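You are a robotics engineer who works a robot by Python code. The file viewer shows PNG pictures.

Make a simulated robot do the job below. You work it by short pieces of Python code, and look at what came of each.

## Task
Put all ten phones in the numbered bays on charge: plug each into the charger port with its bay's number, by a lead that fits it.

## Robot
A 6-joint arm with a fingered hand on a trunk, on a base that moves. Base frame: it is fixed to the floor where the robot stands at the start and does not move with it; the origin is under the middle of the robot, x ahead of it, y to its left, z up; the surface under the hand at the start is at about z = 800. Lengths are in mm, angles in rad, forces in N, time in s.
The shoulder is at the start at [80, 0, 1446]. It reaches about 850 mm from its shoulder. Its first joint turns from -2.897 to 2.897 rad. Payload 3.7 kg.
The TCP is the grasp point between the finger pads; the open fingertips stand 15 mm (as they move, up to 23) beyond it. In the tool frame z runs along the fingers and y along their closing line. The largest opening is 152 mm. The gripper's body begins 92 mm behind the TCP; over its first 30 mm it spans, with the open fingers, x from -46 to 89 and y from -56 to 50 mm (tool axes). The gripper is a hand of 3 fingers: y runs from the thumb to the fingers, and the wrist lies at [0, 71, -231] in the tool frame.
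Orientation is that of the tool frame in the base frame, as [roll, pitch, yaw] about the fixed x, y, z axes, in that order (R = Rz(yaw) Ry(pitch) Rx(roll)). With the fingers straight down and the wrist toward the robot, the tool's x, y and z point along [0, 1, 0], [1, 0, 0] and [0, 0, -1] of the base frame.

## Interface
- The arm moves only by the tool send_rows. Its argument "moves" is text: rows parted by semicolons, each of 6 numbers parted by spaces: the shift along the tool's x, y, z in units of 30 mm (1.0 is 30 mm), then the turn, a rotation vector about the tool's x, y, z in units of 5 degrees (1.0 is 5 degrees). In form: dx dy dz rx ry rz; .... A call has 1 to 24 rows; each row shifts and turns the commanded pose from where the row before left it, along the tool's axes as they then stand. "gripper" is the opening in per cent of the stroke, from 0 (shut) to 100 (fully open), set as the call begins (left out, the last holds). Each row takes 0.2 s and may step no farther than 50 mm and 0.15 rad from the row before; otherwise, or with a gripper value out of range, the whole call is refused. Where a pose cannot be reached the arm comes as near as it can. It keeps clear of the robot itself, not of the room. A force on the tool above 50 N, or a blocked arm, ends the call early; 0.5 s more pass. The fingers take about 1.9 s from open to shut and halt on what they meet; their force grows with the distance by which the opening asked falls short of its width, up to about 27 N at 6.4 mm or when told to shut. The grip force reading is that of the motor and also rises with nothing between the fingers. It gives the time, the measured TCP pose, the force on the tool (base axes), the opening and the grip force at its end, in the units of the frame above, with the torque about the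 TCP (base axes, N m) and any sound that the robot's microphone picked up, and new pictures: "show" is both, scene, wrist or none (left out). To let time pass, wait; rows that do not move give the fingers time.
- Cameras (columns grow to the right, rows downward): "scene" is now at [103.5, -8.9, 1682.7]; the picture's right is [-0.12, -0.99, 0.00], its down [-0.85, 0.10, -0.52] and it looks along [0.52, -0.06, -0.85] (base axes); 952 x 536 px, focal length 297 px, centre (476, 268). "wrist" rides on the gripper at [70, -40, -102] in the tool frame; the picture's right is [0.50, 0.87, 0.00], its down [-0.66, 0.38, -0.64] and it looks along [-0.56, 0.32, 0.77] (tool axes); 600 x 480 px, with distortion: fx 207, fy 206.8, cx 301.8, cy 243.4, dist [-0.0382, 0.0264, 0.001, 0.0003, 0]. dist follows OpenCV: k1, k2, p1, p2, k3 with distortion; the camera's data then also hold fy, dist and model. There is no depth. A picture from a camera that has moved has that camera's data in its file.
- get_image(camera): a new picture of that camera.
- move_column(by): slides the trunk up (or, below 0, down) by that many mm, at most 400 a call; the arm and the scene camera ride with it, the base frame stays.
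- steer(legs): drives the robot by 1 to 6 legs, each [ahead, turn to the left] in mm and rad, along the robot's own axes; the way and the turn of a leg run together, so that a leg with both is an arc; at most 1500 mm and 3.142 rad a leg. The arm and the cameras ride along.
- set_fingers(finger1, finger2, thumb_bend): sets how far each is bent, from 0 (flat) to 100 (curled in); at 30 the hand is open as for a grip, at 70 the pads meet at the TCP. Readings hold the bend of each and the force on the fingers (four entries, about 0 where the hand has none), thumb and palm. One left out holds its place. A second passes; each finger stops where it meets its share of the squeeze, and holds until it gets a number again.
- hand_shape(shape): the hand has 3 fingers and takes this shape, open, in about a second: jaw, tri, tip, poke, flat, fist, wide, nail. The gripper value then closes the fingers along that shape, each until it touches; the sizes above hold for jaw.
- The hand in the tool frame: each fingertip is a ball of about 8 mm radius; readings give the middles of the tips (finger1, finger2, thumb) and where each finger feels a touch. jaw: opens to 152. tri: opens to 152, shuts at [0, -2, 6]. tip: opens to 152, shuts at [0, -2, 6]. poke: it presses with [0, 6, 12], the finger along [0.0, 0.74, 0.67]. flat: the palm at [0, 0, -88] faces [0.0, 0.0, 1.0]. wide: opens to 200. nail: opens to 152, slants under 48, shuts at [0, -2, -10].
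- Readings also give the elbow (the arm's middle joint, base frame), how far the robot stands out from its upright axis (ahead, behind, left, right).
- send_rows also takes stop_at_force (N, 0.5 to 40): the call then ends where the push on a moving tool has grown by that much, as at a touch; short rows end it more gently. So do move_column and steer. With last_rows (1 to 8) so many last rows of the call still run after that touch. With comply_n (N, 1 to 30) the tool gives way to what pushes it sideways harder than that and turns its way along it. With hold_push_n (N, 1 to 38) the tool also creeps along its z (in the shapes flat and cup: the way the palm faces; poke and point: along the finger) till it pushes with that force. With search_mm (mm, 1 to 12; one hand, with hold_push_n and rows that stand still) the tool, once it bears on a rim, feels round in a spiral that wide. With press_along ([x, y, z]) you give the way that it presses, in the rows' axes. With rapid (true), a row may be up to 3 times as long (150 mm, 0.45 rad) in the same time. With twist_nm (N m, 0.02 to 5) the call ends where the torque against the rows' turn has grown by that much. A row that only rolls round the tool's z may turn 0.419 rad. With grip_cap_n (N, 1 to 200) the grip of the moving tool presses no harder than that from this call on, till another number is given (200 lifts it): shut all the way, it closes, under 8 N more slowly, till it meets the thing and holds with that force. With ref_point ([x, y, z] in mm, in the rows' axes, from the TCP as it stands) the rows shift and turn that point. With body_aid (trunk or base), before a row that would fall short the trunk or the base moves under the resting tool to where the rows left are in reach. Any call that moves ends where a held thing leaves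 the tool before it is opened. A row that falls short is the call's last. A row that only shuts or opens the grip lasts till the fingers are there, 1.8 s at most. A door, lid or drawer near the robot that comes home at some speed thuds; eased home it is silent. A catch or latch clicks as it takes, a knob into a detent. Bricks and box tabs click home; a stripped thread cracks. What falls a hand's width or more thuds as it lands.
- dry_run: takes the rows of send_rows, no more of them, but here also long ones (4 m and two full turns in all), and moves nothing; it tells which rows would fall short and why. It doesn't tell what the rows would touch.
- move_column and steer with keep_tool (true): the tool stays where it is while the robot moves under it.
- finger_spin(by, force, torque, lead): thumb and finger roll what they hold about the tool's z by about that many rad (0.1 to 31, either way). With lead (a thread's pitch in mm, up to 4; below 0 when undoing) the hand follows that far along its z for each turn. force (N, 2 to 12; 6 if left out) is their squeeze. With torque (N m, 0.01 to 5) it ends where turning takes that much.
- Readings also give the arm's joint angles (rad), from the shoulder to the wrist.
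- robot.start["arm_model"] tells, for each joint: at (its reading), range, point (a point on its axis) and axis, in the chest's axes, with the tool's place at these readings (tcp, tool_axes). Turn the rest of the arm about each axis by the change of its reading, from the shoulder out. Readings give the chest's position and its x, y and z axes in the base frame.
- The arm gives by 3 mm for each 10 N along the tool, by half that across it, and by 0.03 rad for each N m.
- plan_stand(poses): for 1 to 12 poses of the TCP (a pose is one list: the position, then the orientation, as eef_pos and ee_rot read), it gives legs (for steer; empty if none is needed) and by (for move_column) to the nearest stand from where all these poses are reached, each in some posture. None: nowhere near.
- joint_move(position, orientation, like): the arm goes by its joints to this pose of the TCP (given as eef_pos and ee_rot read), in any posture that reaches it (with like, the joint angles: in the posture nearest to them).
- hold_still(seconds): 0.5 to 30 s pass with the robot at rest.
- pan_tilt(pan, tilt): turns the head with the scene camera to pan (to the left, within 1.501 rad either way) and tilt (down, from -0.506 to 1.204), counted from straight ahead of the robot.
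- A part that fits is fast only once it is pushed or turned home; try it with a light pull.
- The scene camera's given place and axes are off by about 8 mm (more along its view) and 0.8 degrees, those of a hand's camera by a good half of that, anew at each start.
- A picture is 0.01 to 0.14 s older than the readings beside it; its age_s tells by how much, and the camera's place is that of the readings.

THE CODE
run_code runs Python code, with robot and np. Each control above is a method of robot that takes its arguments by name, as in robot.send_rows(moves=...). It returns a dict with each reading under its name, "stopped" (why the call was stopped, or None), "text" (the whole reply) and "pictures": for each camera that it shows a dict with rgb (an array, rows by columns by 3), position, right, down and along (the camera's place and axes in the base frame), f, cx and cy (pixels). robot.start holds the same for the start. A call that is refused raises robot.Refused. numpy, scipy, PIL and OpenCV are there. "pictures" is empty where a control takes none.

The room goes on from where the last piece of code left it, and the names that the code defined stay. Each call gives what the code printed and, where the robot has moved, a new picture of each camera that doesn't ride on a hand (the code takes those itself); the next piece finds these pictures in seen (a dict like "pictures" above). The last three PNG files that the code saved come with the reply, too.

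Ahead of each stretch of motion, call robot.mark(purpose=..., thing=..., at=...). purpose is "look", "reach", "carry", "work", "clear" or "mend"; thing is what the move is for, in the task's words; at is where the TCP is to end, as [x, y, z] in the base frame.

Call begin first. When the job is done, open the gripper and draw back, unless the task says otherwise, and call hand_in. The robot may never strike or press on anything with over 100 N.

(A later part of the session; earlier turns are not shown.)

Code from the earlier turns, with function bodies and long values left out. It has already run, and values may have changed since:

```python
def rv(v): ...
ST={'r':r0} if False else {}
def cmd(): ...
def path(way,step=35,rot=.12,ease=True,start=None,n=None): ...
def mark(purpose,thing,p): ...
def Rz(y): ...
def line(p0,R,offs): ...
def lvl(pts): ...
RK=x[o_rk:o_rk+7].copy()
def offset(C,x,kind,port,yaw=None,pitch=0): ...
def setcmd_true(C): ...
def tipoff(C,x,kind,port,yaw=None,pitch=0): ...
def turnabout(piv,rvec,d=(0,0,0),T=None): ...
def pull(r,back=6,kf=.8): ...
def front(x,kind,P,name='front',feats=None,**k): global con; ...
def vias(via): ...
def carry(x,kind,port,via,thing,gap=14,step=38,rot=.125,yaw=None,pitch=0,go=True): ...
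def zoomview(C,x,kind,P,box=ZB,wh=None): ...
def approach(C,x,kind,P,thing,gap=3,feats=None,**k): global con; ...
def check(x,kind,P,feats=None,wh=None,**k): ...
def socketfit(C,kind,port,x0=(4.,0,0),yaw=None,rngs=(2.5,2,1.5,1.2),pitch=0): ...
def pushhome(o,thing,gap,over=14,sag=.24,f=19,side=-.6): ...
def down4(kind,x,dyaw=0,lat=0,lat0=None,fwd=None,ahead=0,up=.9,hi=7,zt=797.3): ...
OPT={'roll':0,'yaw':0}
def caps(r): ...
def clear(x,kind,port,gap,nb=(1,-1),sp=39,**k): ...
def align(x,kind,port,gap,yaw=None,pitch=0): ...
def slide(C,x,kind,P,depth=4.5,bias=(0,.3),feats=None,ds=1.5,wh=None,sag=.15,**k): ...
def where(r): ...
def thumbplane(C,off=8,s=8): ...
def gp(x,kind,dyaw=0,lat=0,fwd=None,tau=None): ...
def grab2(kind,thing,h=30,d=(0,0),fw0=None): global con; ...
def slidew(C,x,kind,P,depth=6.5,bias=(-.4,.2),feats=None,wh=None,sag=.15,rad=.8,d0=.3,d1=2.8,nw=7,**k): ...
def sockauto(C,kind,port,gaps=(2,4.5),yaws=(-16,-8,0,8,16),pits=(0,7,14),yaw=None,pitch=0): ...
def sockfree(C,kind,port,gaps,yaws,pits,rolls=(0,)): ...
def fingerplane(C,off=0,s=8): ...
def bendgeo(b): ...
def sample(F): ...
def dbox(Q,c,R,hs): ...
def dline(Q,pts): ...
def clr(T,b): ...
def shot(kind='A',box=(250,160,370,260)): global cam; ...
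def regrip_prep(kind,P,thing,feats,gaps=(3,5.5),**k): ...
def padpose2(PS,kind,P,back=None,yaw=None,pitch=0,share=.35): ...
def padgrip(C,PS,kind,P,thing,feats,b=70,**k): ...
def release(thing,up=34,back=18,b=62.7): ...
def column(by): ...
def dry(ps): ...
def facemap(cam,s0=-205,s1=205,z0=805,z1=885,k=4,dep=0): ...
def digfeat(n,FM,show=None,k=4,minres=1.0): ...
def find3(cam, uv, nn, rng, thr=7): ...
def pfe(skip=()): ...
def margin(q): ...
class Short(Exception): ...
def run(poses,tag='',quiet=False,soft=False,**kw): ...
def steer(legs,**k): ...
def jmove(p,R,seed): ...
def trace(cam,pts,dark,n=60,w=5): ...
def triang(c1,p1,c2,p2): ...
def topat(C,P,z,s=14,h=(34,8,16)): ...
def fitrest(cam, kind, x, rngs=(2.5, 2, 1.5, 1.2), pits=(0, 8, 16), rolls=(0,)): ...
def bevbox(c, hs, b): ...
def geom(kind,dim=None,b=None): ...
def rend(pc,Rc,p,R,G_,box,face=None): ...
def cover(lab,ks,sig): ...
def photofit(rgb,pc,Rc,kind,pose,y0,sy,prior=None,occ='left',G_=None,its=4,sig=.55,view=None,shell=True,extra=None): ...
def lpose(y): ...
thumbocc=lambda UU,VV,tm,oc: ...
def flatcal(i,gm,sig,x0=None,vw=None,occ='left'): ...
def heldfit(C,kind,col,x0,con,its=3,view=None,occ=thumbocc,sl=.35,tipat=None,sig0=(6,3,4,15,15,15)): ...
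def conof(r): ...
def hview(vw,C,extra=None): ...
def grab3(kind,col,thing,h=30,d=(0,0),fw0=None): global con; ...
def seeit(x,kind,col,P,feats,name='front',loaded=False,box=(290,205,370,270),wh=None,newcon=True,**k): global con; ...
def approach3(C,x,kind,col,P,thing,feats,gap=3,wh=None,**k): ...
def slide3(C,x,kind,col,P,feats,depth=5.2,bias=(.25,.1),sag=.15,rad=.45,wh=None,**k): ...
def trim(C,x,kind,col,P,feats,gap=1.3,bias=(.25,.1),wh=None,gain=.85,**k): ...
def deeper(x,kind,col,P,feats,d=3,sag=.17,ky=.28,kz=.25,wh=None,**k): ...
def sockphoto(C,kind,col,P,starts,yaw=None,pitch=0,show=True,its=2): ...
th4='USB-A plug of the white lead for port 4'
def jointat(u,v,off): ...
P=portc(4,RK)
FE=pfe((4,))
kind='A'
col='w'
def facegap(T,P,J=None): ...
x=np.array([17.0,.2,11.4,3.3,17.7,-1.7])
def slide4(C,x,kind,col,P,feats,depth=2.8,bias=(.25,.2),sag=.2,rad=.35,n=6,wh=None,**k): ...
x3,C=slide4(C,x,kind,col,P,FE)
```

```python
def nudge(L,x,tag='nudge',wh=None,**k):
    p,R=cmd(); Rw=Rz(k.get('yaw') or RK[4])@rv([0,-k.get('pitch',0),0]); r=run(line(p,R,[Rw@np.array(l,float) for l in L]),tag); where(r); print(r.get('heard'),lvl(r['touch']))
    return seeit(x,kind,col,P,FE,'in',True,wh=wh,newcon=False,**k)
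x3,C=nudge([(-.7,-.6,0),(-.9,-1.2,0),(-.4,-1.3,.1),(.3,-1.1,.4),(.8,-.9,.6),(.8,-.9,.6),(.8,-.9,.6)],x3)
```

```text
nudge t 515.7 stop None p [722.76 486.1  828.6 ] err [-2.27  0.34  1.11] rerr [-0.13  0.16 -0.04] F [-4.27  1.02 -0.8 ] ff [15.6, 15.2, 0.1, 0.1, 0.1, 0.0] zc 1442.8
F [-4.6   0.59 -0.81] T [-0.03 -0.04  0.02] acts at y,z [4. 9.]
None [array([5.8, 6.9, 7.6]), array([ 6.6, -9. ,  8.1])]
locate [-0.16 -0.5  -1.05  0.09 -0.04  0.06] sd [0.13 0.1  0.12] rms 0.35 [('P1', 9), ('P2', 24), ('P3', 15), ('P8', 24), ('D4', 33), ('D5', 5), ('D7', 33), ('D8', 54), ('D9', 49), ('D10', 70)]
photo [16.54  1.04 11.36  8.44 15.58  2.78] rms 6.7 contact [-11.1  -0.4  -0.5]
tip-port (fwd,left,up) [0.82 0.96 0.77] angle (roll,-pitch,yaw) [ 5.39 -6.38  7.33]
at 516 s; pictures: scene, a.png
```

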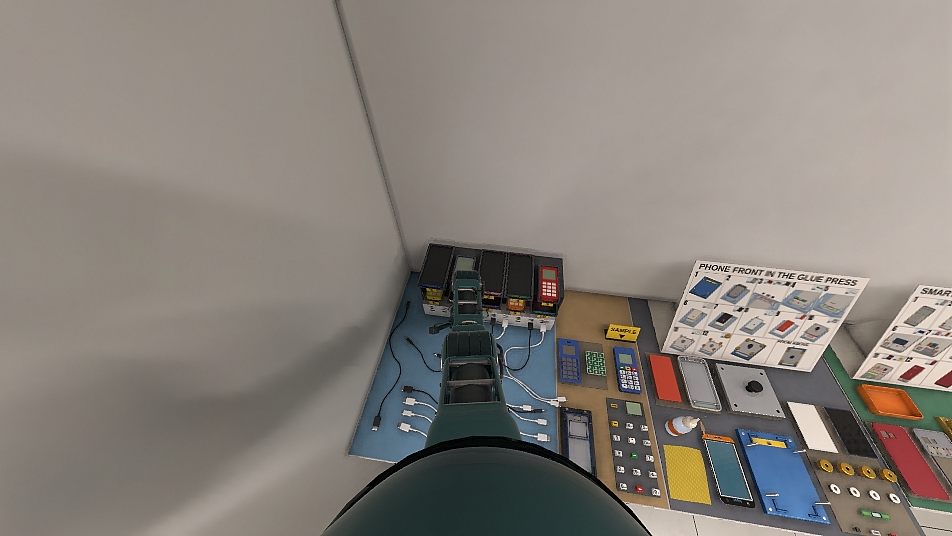

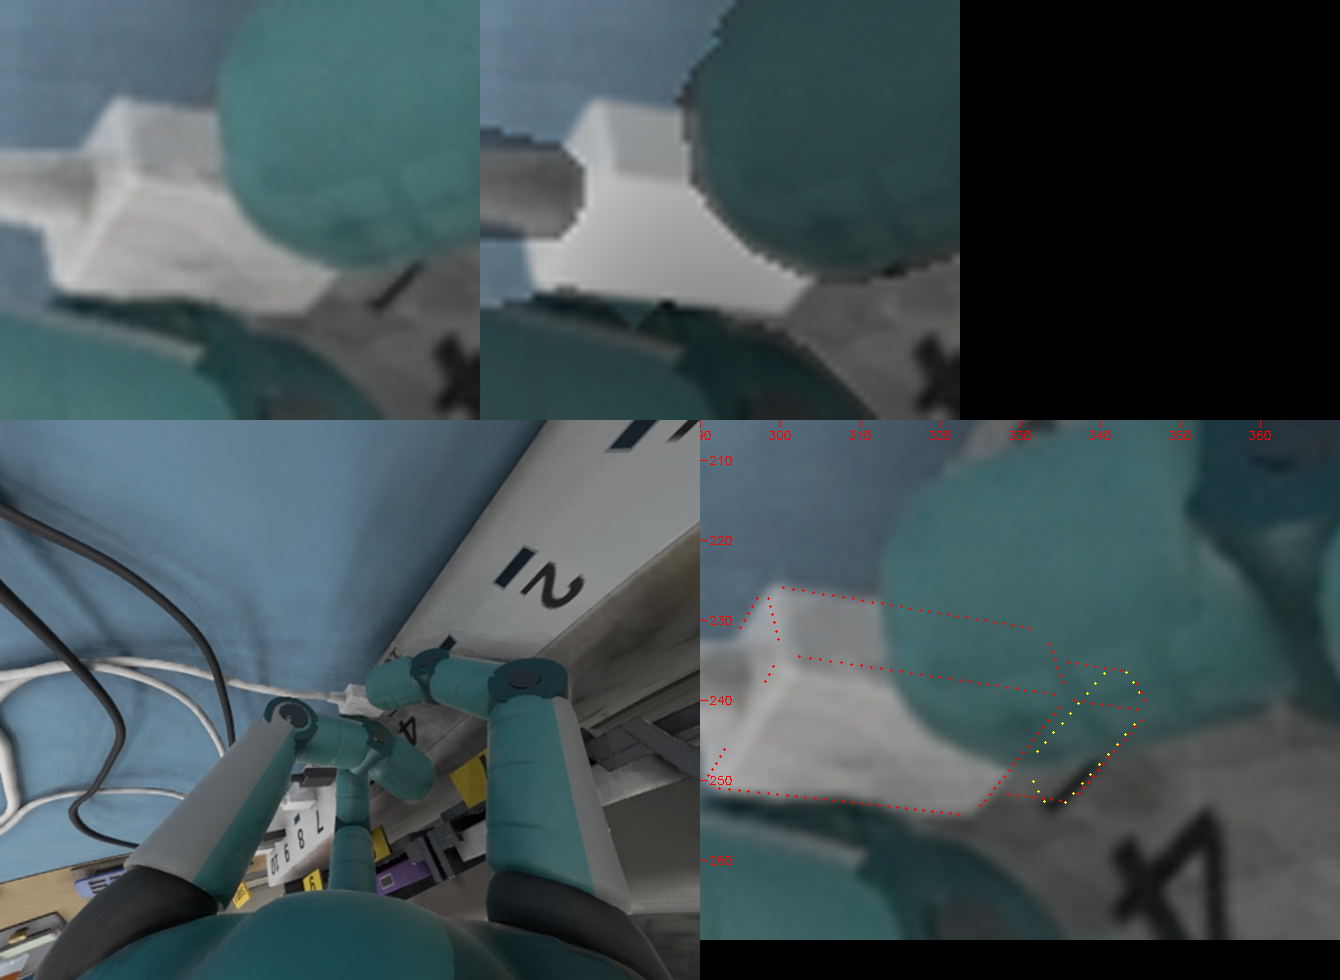

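```python
mark('mend',th4,cmd()[0]+[-4.5,0,-.8])
run(line(cmd()[0],cmd()[1],[(-2,0,-.4),(-4.3,0,-.8)]),'back')
x,C=seeit(x3,kind,col,P,FE,newcon=False); print(lvl(ST['r']['touch']),lvl(ST['r']['fingertips'][:2]))
```

```text
back t 516.4 stop None p [722.84 484.9  826.3 ] err [ 2.11 -0.87 -0.39] rerr [-0.19 -0.01  0.01] F [-0.45 -0.41 -0.8 ] ff [13.9, 14.0, 0.1, 0.0, 0.1, 0.1] zc 1442.1
locate [-0.06  0.26  0.3   0.1  -0.04  0.  ] sd [0.13 0.1  0.12] rms 0.34 [('P1', 9), ('P2', 24), ('P3', 17), ('P8', 24), ('D4', 34), ('D7', 33), ('D8', 54), ('D9', 50), ('D10', 65)]
photo [16.64  1.01 11.18  8.36 15.15  2.35] rms 7.0 contact [-11.1  -0.4  -1. ]
tip-port (fwd,left,up) [-0.17  0.69  0.41] angle (roll,-pitch,yaw) [ 4.92 -6.1   7.2 ]
[array([5.4, 7. , 7.1]), array([ 7.3, -8.9,  7.5])] [array([ 1.7, 14.6, 13.3]), array([  3.7, -16. ,  11.8])]
at 516 s; pictures: scene, a.png
```

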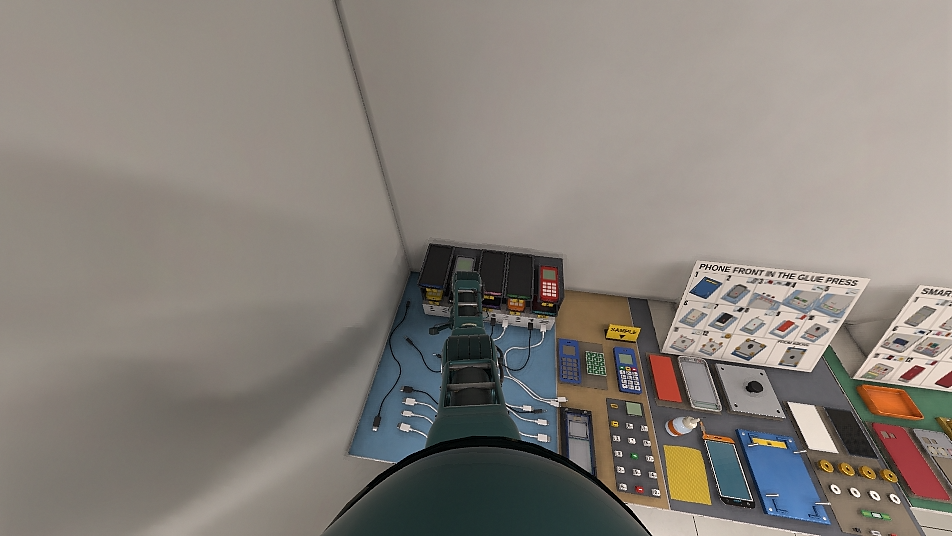

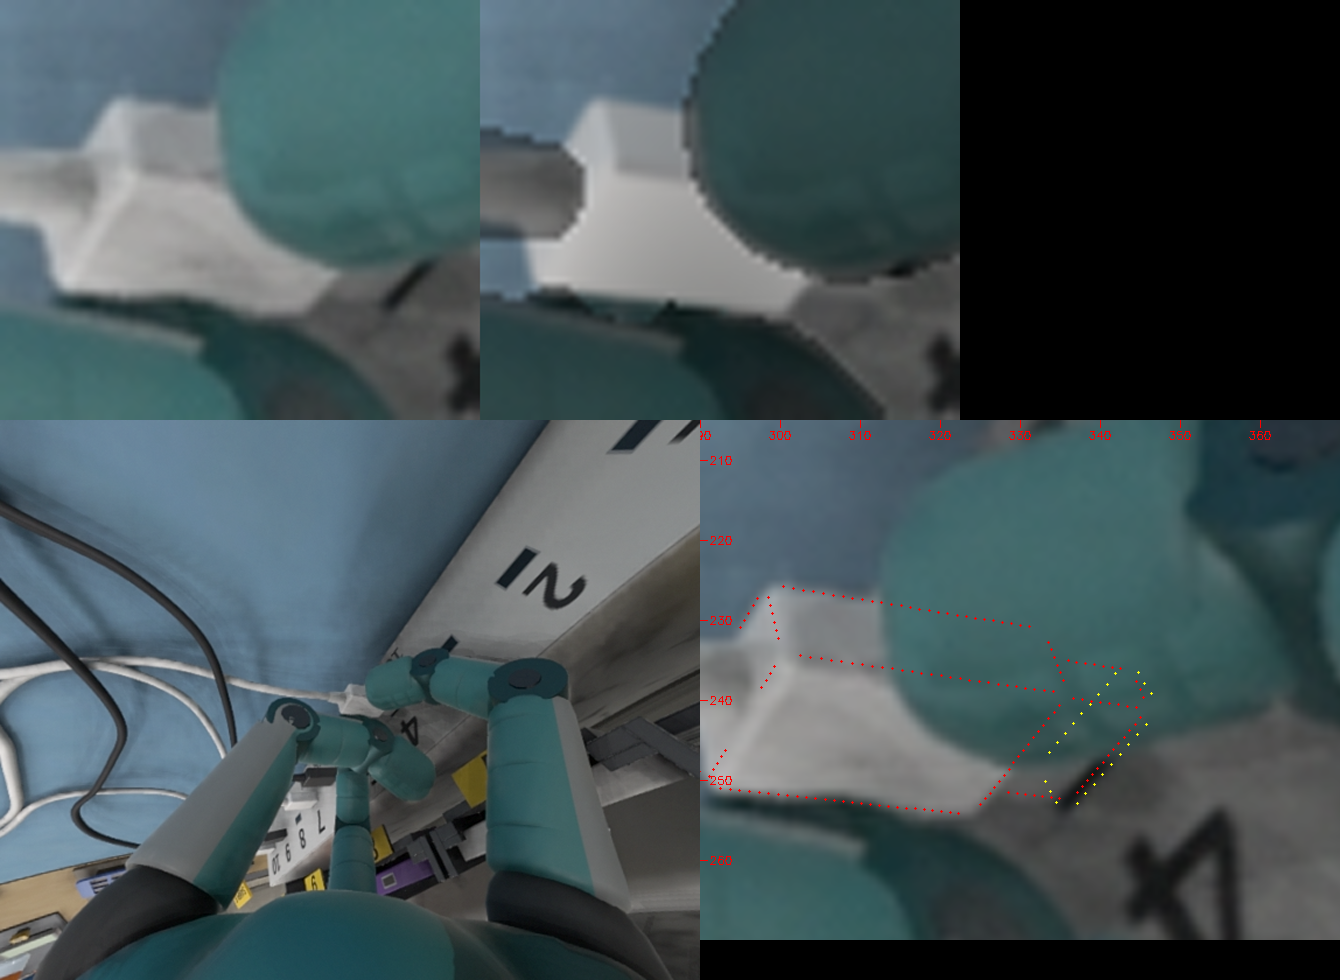

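```python
x=(x+x3)/2
for pt,yw in ((6,7),(7,5),(8,5),(8,4),(7,6)):
    OPT.update(pitch=pt,yaw=yw,roll=0); print(pt,yw,facegap(align(x,kind,P,-3),P))
OPT.update(pitch=7,yaw=6,roll=0)
setcmd_true(C); T=align(x,kind,P+[0,-.1,.1],1.8); p,R=cmd(); mark('work',th4,align(x,kind,P,-4)[0])
run([(p+[-1.2,0,0],R)]+path([T],n=3,start=(p+[-1.2,0,0],R)),'square')
x2,C=seeit(x,kind,col,P,FE,newcon=False)
```

```text
6 7 [[np.float64(1.2), np.float64(0.0)], [np.float64(3.1), np.float64(2.9)]]
7 5 [[np.float64(0.2), np.float64(-1.1)], [np.float64(4.7), np.float64(5.5)]]
8 5 [[np.float64(0.4), np.float64(-0.4)], [np.float64(5.0), np.float64(6.4)]]
8 4 [[np.float64(-0.2), np.float64(-1.3)], [np.float64(5.6), np.float64(7.2)]]
7 6 [[np.float64(0.8), np.float64(-0.2)], [np.float64(4.0), np.float64(4.6)]]
square t 517.4 stop None p [719.45 485.25 825.1 ] err [-0.72  0.55 -1.19] rerr [ 0.24 -0.01 -0.29] F [-0.3  0.1  0.5] ff [13.6, 13.7, 0.0, 0.0, 0.0, 0.1] zc 1442.1
locate [-0.38 -0.05  0.13  0.21 -0.03  0.01] sd [0.13 0.09 0.12] rms 0.4 [('P1', 5), ('P2', 24), ('P3', 11), ('P8', 24), ('D4', 34), ('D7', 33), ('D8', 54), ('D9', 45), ('D10', 64)]
photo [17.04  0.34 11.28  7.48 17.87  2.64] rms 7.6 contact [-11.1   0.   -0.6]
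tip-port (fwd,left,up) [-2.08 -0.96  0.15] angle (roll,-pitch,yaw) [ 0.62 -9.59  5.05]
at 517 s; pictures: scene, a.png
```

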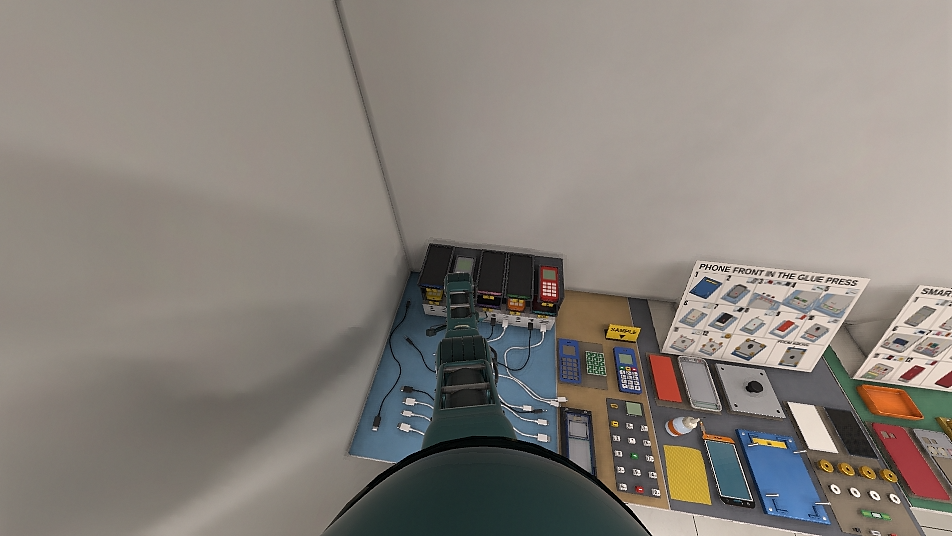

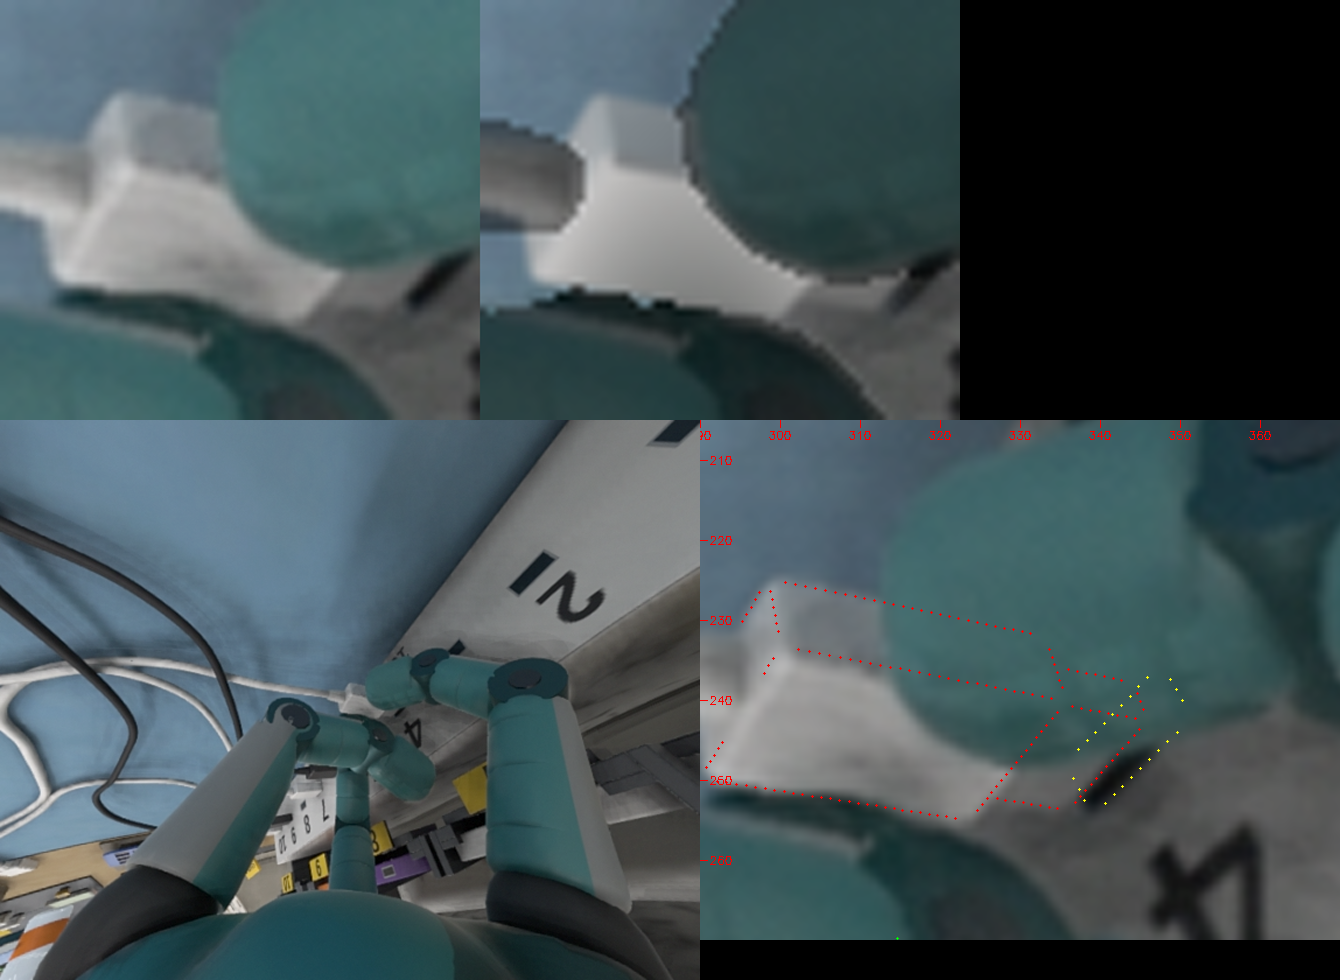

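```python
x=x2.copy(); C=trim(C,x,kind,col,P,FE,bias=(-.15,.15),gap=1.4)
x2=heldfit(C,kind,col,x,conof(C['r'])); offset(C,x2,kind,P); zoomview(C,x2,kind,P)
```

```text
locate [-0.9   0.19  0.12  0.08 -0.03  0.08] sd [0.13 0.09 0.12] rms 0.4 [('P1', 7), ('P2', 24), ('P3', 9), ('P8', 24), ('D4', 32), ('D7', 33), ('D8', 54), ('D9', 46), ('D10', 63)]
tip-port (fwd,left,up) [-2.22 -0.03 -0.05] angle (roll,-pitch,yaw) [ 0.65 -9.57  5.03]
photo [16.74  0.48 11.44  6.97 17.51  2.37] rms 7.1 contact [-10.9   0.2  -1.1]
tip-port (fwd,left,up) [-2.48  0.06  0.09] angle (roll,-pitch,yaw) [ 0.24 -9.24  4.49]
at 518 s; pictures: scene, a.png
```

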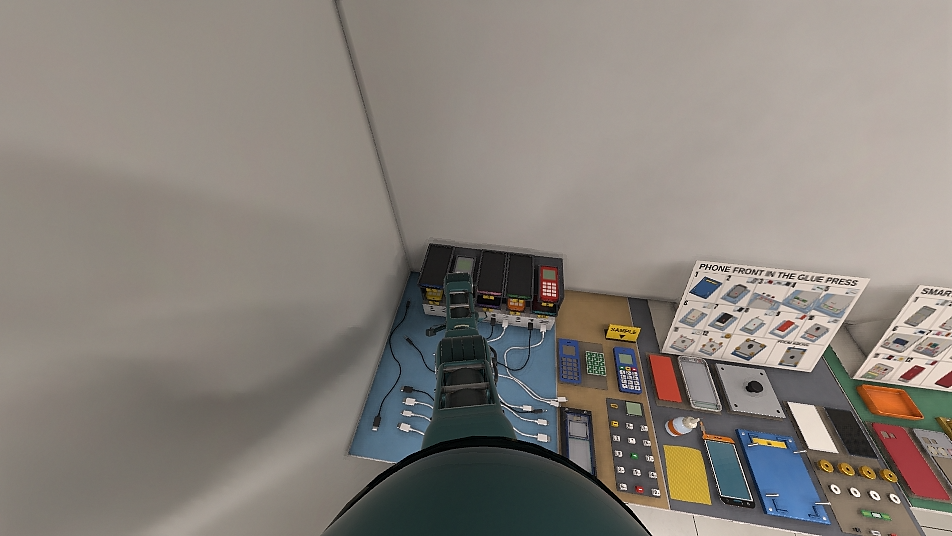

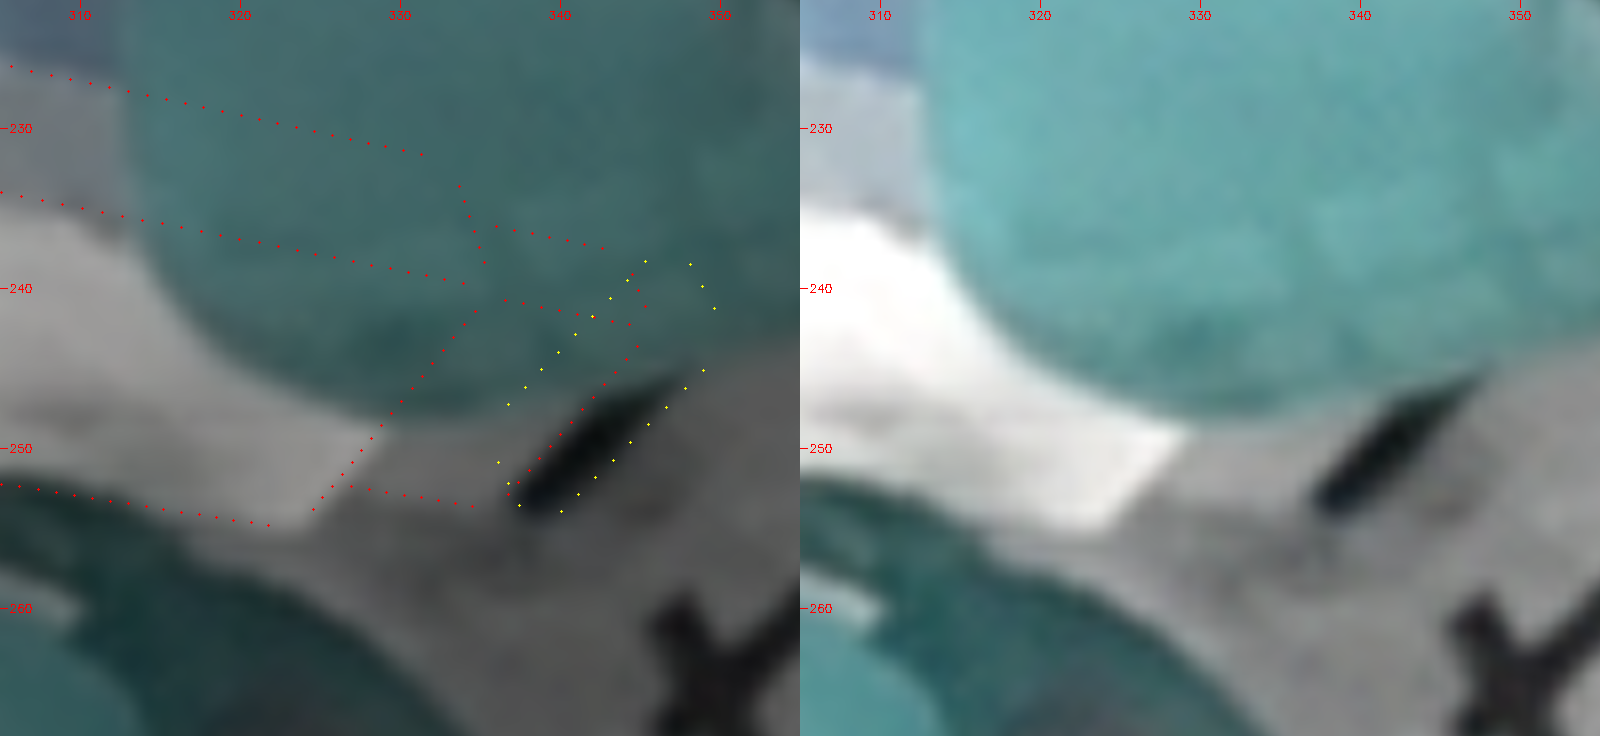

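```python
x=(x+x2)/2; setcmd_true(C)
x3,C=nudge([(1.2,-.05,.1),(2.3,-.15,.2),(2.6,-.3,.25),(2.6,-.3,.25)],x); zoomview(C,x3,kind,P)
```

```text
nudge t 518.8 stop None p [722.34 486.55 824.9 ] err [ 0.37  1.14 -1.11] rerr [ 0.    0.01 -0.08] F [-0.78 -0.03 -0.7 ] ff [14.0, 13.8, 0.0, 0.0, 0.1, 0.0] zc 1442.1
F [-0.78 -0.03 -0.7 ] T [ 0.    0.   -0.03] acts at y,z [-30.  -0.]
None [array([5.5, 6.7, 7.8]), array([ 7.6, -9.1,  7.2])]
locate [-0.49 -0.83  0.33  0.04 -0.03  0.13] sd [0.13 0.09 0.12] rms 0.44 [('P1', 5), ('P2', 24), ('P3', 10), ('P8', 24), ('D4', 32), ('D7', 33), ('D8', 53), ('D9', 42), ('D10', 60)]
photo [16.74  0.63 11.67  8.21 18.8   3.01] rms 7.3 contact [-11.1  -0.1  -0.6]
tip-port (fwd,left,up) [-0.07 -0.13  0.17] angle (roll,-pitch,yaw) [  1.24 -10.46   5.83]
at 519 s; pictures: scene, a.png
```

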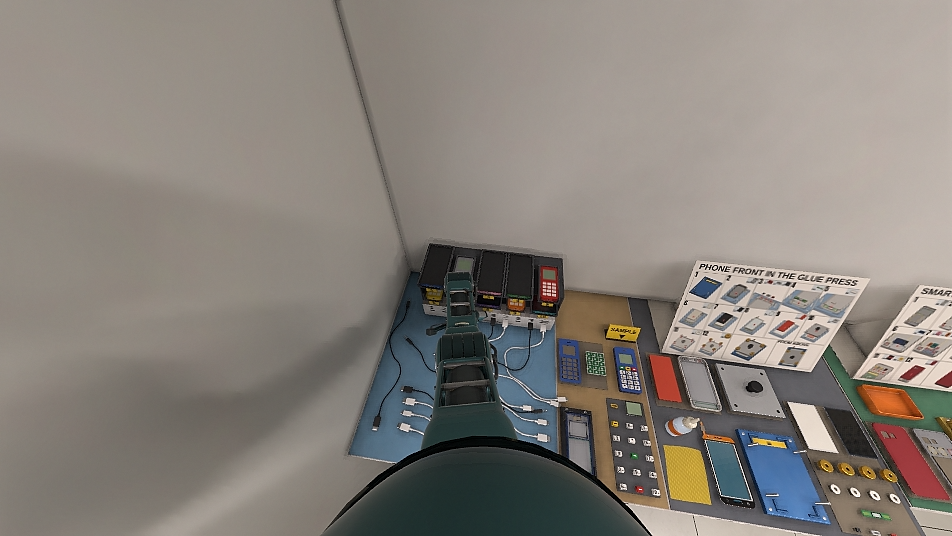

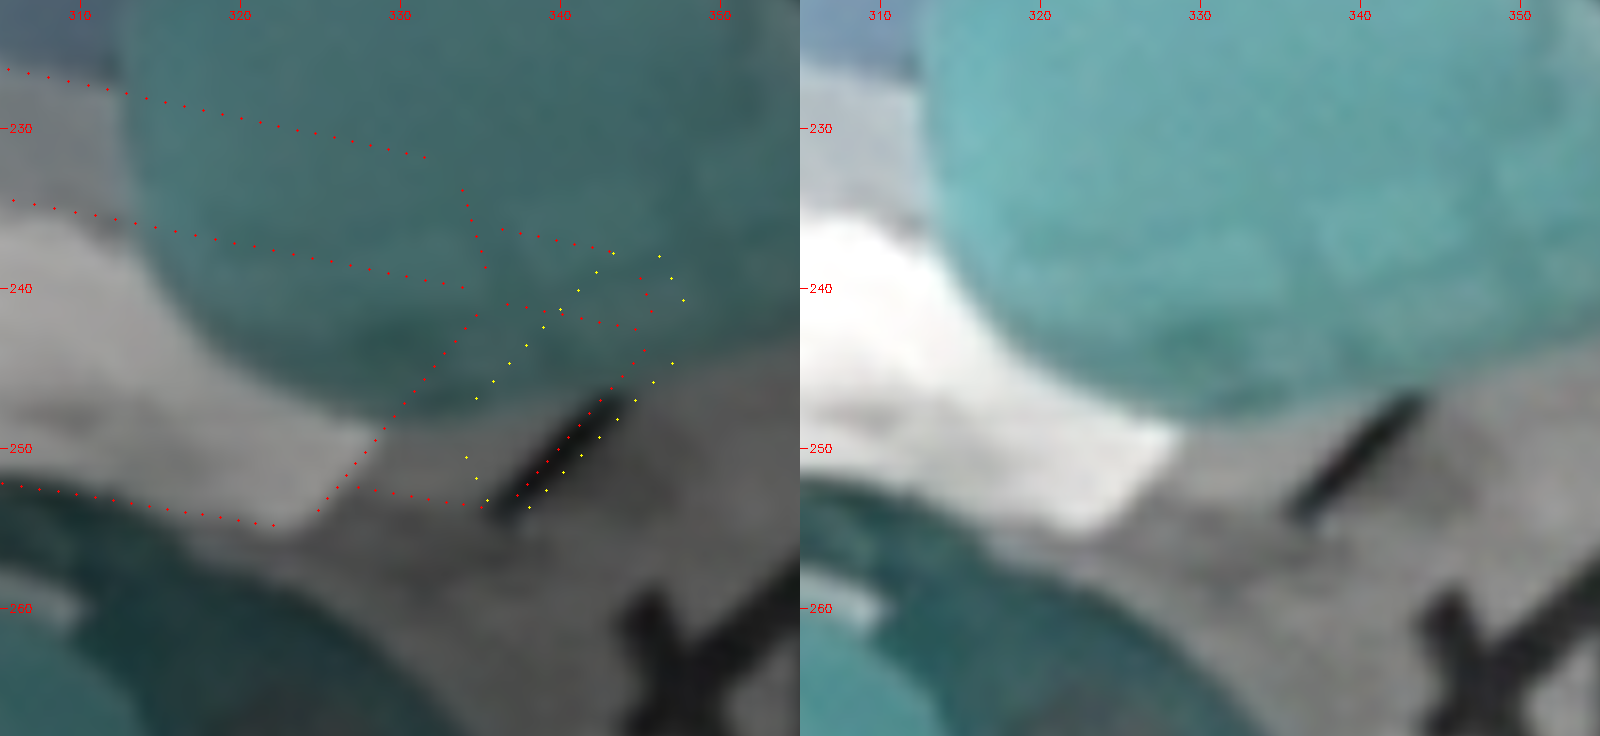

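```python
x3,C=nudge([(.2,-.1,.35),(.8,-.15,.6),(1.5,-.1,.9),(2.2,0,1.3),(2.6,.2,1.7),(2.6,.2,1.7),(2.6,.2,1.7)],x3); print(facegap(C['T'],P))
```

```text
nudge t 520.3 stop None p [724.65 485.77 827.9 ] err [0.08 0.19 0.19] rerr [-0.04  0.29 -0.04] F [-4.92  0.01 -1.2 ] ff [15.5, 15.7, 0.0, 0.0, 0.1, 0.0] zc 1442.0
F [-4.42 -0.13 -1.6 ] T [0.02 0.01 0.04] acts at y,z [ 9. -2.]
None [array([5.8, 7.2, 7.8]), array([ 6.8, -8.8,  8.3])]
locate [-0.31 -0.67 -0.48  0.04 -0.03  0.03] sd [0.18 0.12 0.15] rms 0.44 [('P2', 24), ('P3', 16), ('P8', 24), ('D4', 31), ('D7', 33), ('D8', 51), ('D9', 41), ('D10', 51)]
photo [16.43  0.98 11.1   9.28 15.04  5.52] rms 7.4 contact [-10.7  -0.3  -0.2]
tip-port (fwd,left,up) [1.18 0.14 0.95] angle (roll,-pitch,yaw) [ 3.73 -6.24  6.79]
[[np.float64(2.3), np.float64(1.1)], [np.float64(5.7), np.float64(6.2)]]
at 520 s; pictures: scene, a.png
```

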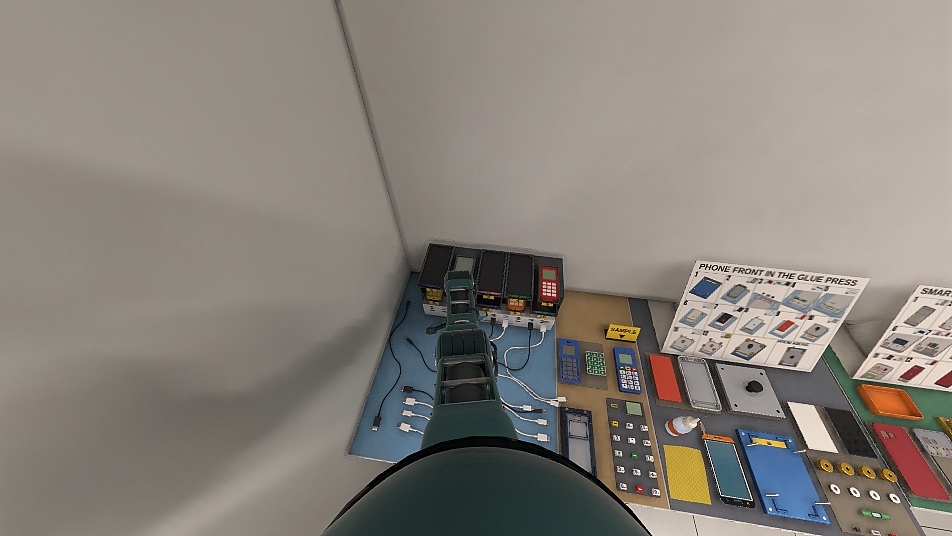

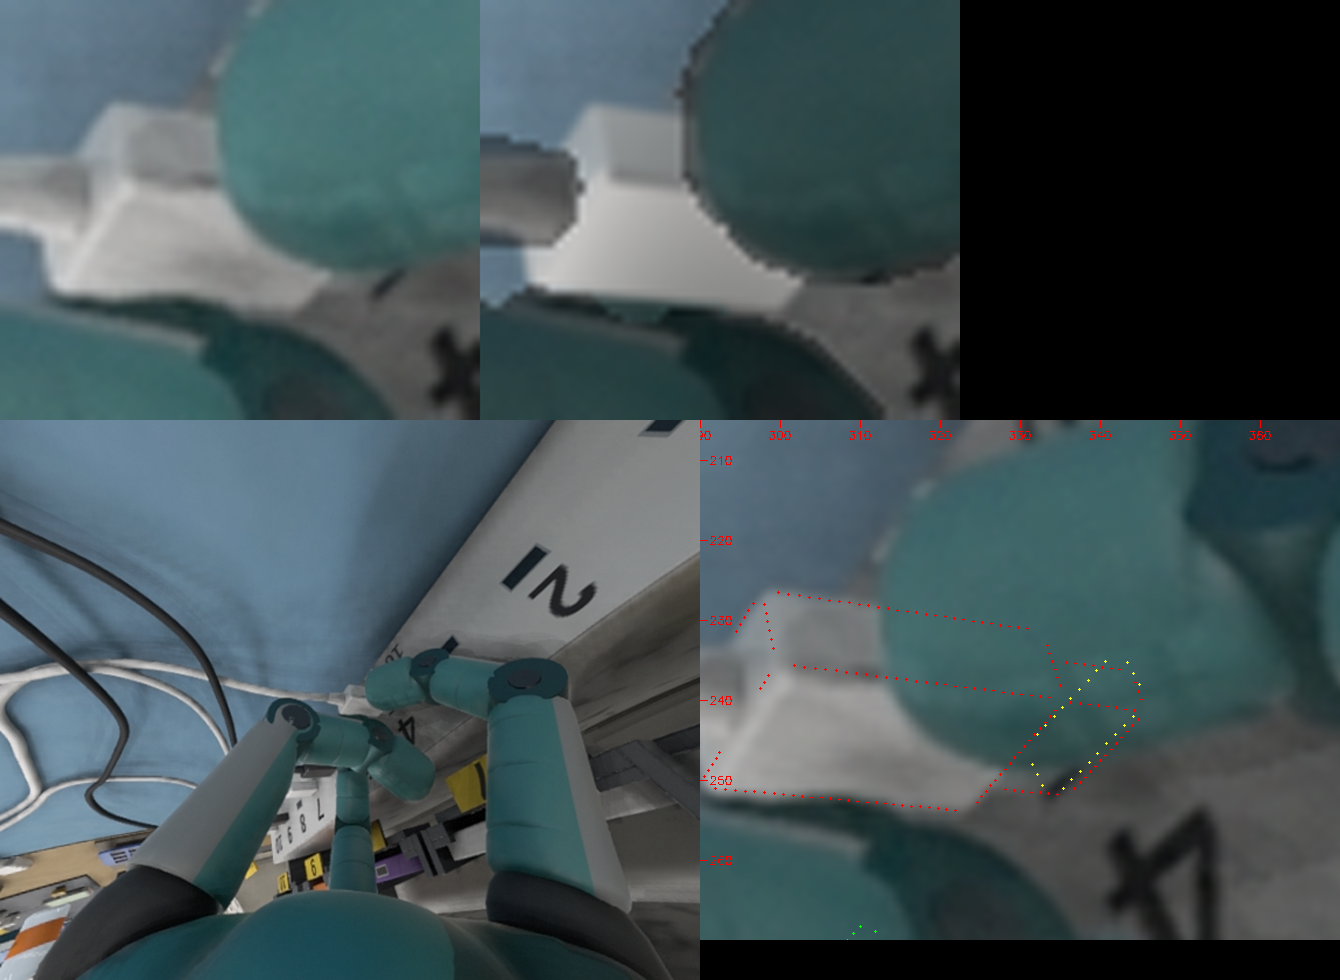

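```python
def swing(C,x,d,roll=0,tau=0,yaw=0,n=5,**k):
    # shift the pinch by d (port axes) and turn the hand about the pinch
    setcmd_true(C); p,R=cmd(); Rw=Rz(k.get('yaw') or RK[4]); pv=p+R@np.mean(C['r']['touch'][:2],0)
    ps=[turnabout(pv,Rw@np.radians([roll,-tau,yaw])*s,Rw@np.array(d,float)*s) for s in np.linspace(0,1,n+1)[1:]]
    r=run(ps+[ps[-1]]*2,'swing'); where(r); print(r.get('heard'),lvl(r['touch']))
    x,C=seeit(x,kind,col,P,FE,'in',True,newcon=False,**k); print(facegap(C['T'],P)); return x,C
x3,C=swing(C,x3,(-.3,2.2,1.7),roll=-2.5,tau=2)
```

```text
swing t 521.8 stop None p [724.62 486.55 828.6 ] err [ 1.36 -0.29 -0.26] rerr [ 0.04 -0.05 -0.1 ] F [-1.14 -1.64 -2.6 ] ff [12.3, 15.7, 0.0, 0.0, 0.1, 0.0] zc 1442.6
F [-1.27 -2.66 -1.37] T [ 0.02  0.01 -0.07] acts at y,z [-55.  -8.]
None [array([5.8, 7.6, 7.7]), array([ 7.6, -9.4,  5.5])]
locate [-0.4  -0.89 -0.1   0.1  -0.05  0.01] sd [0.12 0.09 0.11] rms 0.45 [('P1', 5), ('P2', 24), ('P3', 15), ('P8', 24), ('D4', 31), ('D6', 13), ('D7', 33), ('D8', 50), ('D9', 42), ('D10', 58)]
photo [16.84  0.32  9.25  7.59  9.11  6.74] rms 7.9 contact [-10.5  -0.1  -1. ]
tip-port (fwd,left,up) [2.03 0.42 0.41] angle (roll,-pitch,yaw) [ 1.86 -2.4   4.81]
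[[np.float64(2.1), np.float64(2.1)], [np.float64(5.8), np.float64(7.5)]]
at 522 s; pictures: scene, a.png
```

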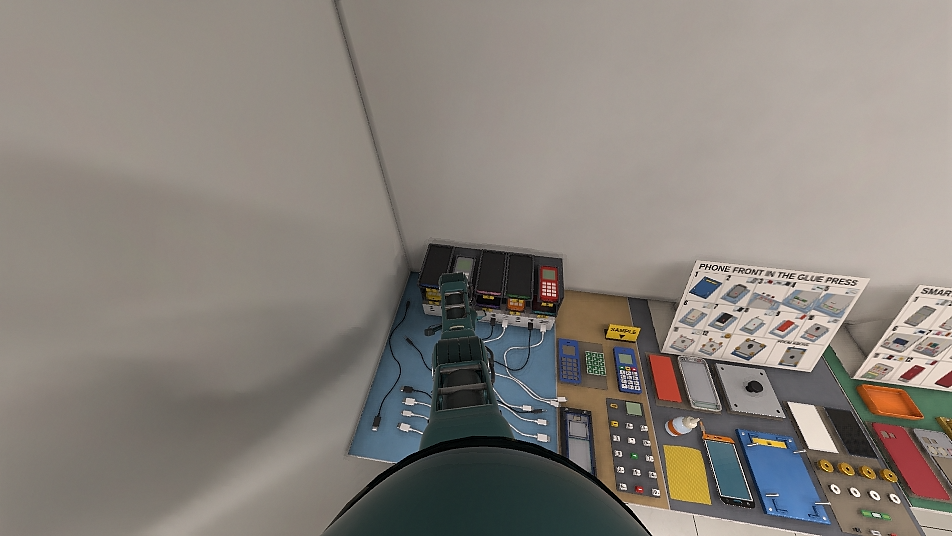

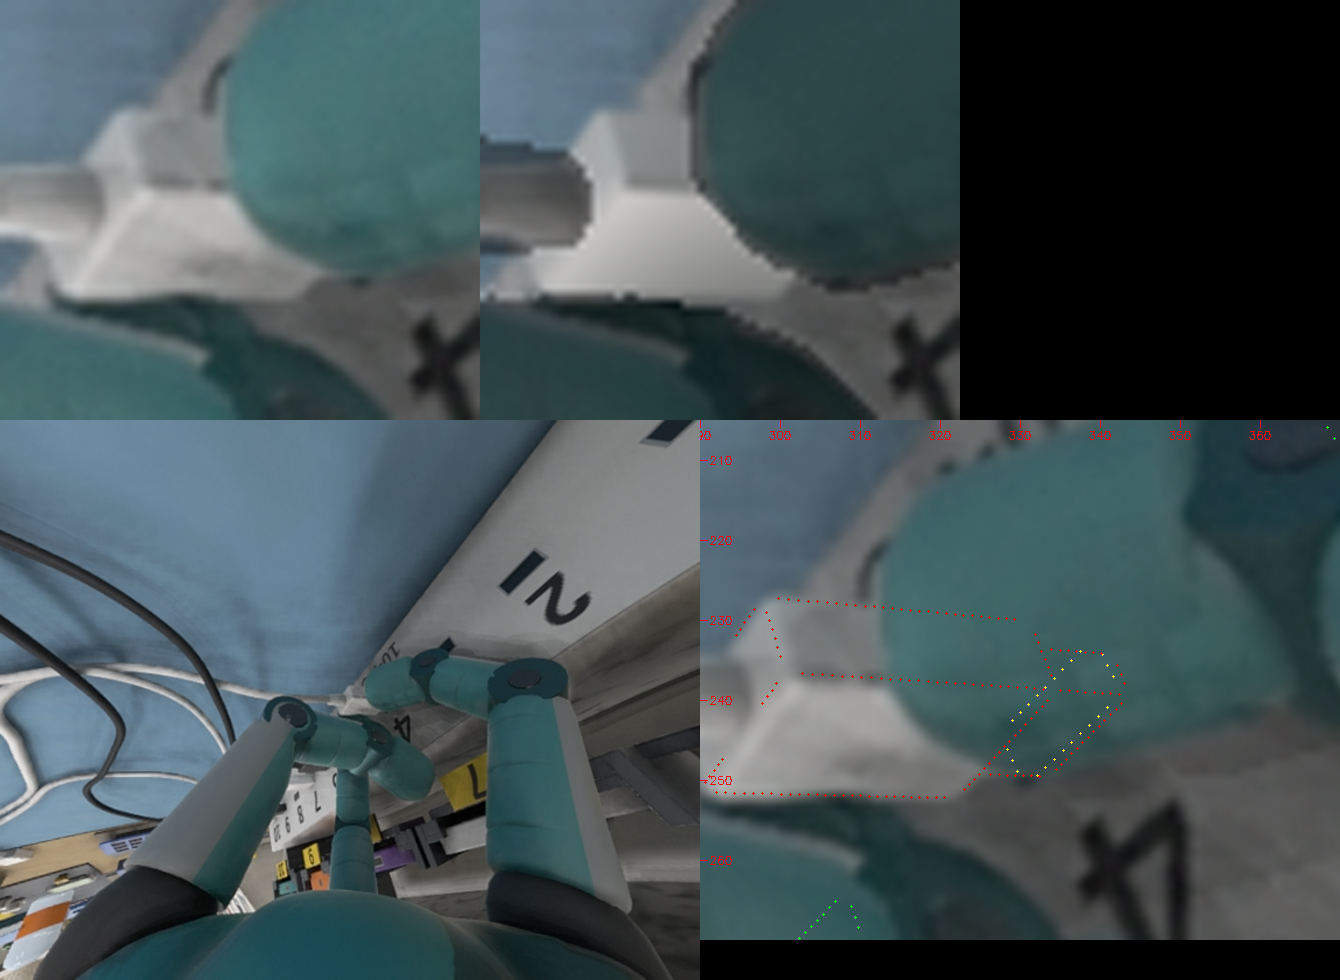

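```python
x3,C=swing(C,x3,(2.8,-.2,.3),roll=0,tau=2.5,yaw=.8,n=4)
```

```text
swing t 523.1 stop None p [725.43 485.8  828.9 ] err [-1.85  0.14  0.22] rerr [-0.21  0.05  0.22] F [-5.09 -3.65  0.  ] ff [13.4, 17.6, 0.0, 0.0, 0.0, 0.0] zc 1442.2
F [-4.36 -3.17 -0.88] T [ 0.04  0.01 -0.09] acts at y,z [-21.  -1.]
None [array([5.7, 6.3, 7.8]), array([ 7.3, -8.9,  6.9])]
locate [-0.4  -0.63 -0.31  0.17 -0.04 -0.04] sd [0.12 0.09 0.1 ] rms 0.4 [('P1', 7), ('P2', 24), ('P3', 12), ('P8', 24), ('D4', 31), ('D6', 24), ('D7', 33), ('D8', 54), ('D9', 49), ('D10', 64)]
photo [16.18  0.2   8.26  7.43  3.88  7.52] rms 8.2 contact [-9.8 -0.1 -0.2]
tip-port (fwd,left,up) [1.73 0.5  0.26] angle (roll,-pitch,yaw) [2.24 0.33 5.07]
[[np.float64(2.9), np.float64(4.4)], [np.float64(5.8), np.float64(8.7)]]
at 523 s; pictures: scene, a.png
```

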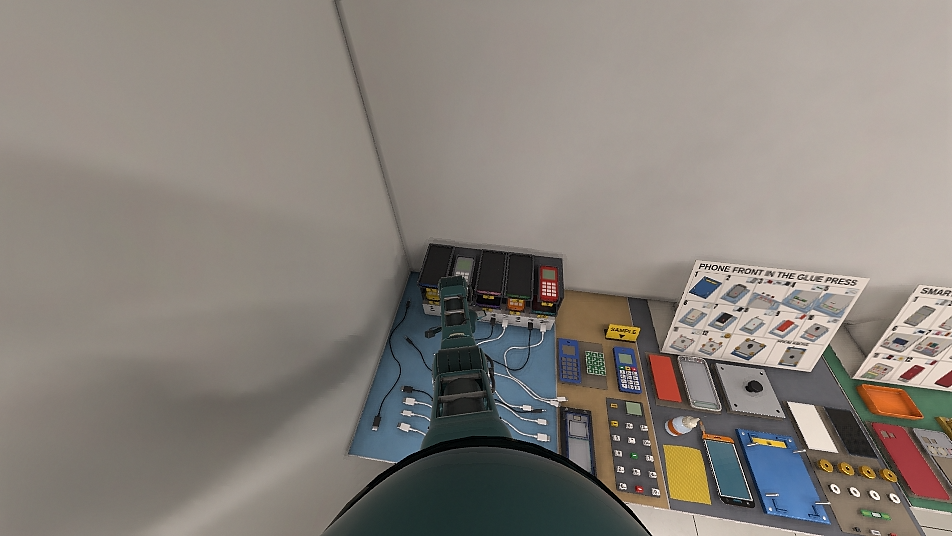

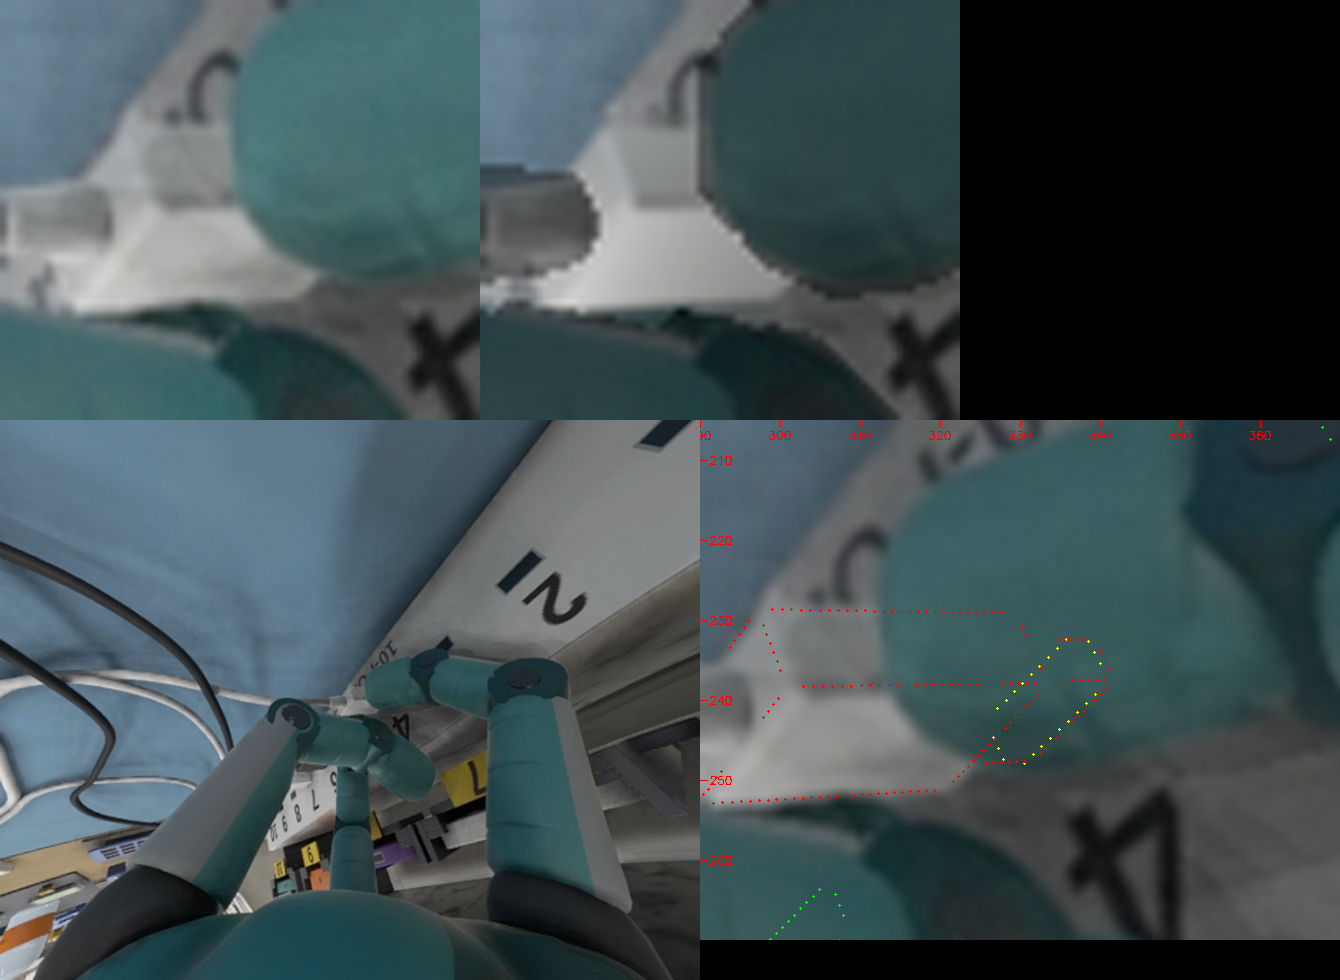

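```python
x3,C=swing(C,x3,(.3,-.3,0),roll=-1,tau=5,yaw=-3,n=5)
```

```text
swing t 524.6 stop None p [727.04 486.08 828.1 ] err [ 1.04  0.26 -0.43] rerr [-0.04 -0.07 -0.02] F [-4.41 -1.78 -0.1 ] ff [15.2, 17.3, 0.0, 0.0, 0.1, 0.0] zc 1442.2
F [-4.59 -1.07 -0.74] T [ 0.05 -0.01 -0.01] acts at y,z [-2.  3.]
None [array([5.2, 6. , 9.2]), array([ 7.7, -9.8,  6.9])]
locate [-0.39 -0.37 -0.35  0.06 -0.02  0.16] sd [0.22 0.13 0.13] rms 0.39 [('P2', 24), ('P3', 15), ('P8', 24), ('D4', 35), ('D6', 7), ('D7', 33), ('D8', 52), ('D9', 46), ('D10', 61)]
photo [15.57  0.34  7.31  9.92 -0.95  8.99] rms 7.6 contact [-9.3 -0.1  0.6]
tip-port (fwd,left,up) [ 1.8   0.23 -0.49] angle (roll,-pitch,yaw) [2.35 0.33 4.14]
[[np.float64(1.7), np.float64(4.7)], [np.float64(8.8), np.float64(15.2)]]
at 525 s; pictures: scene, a.png
```

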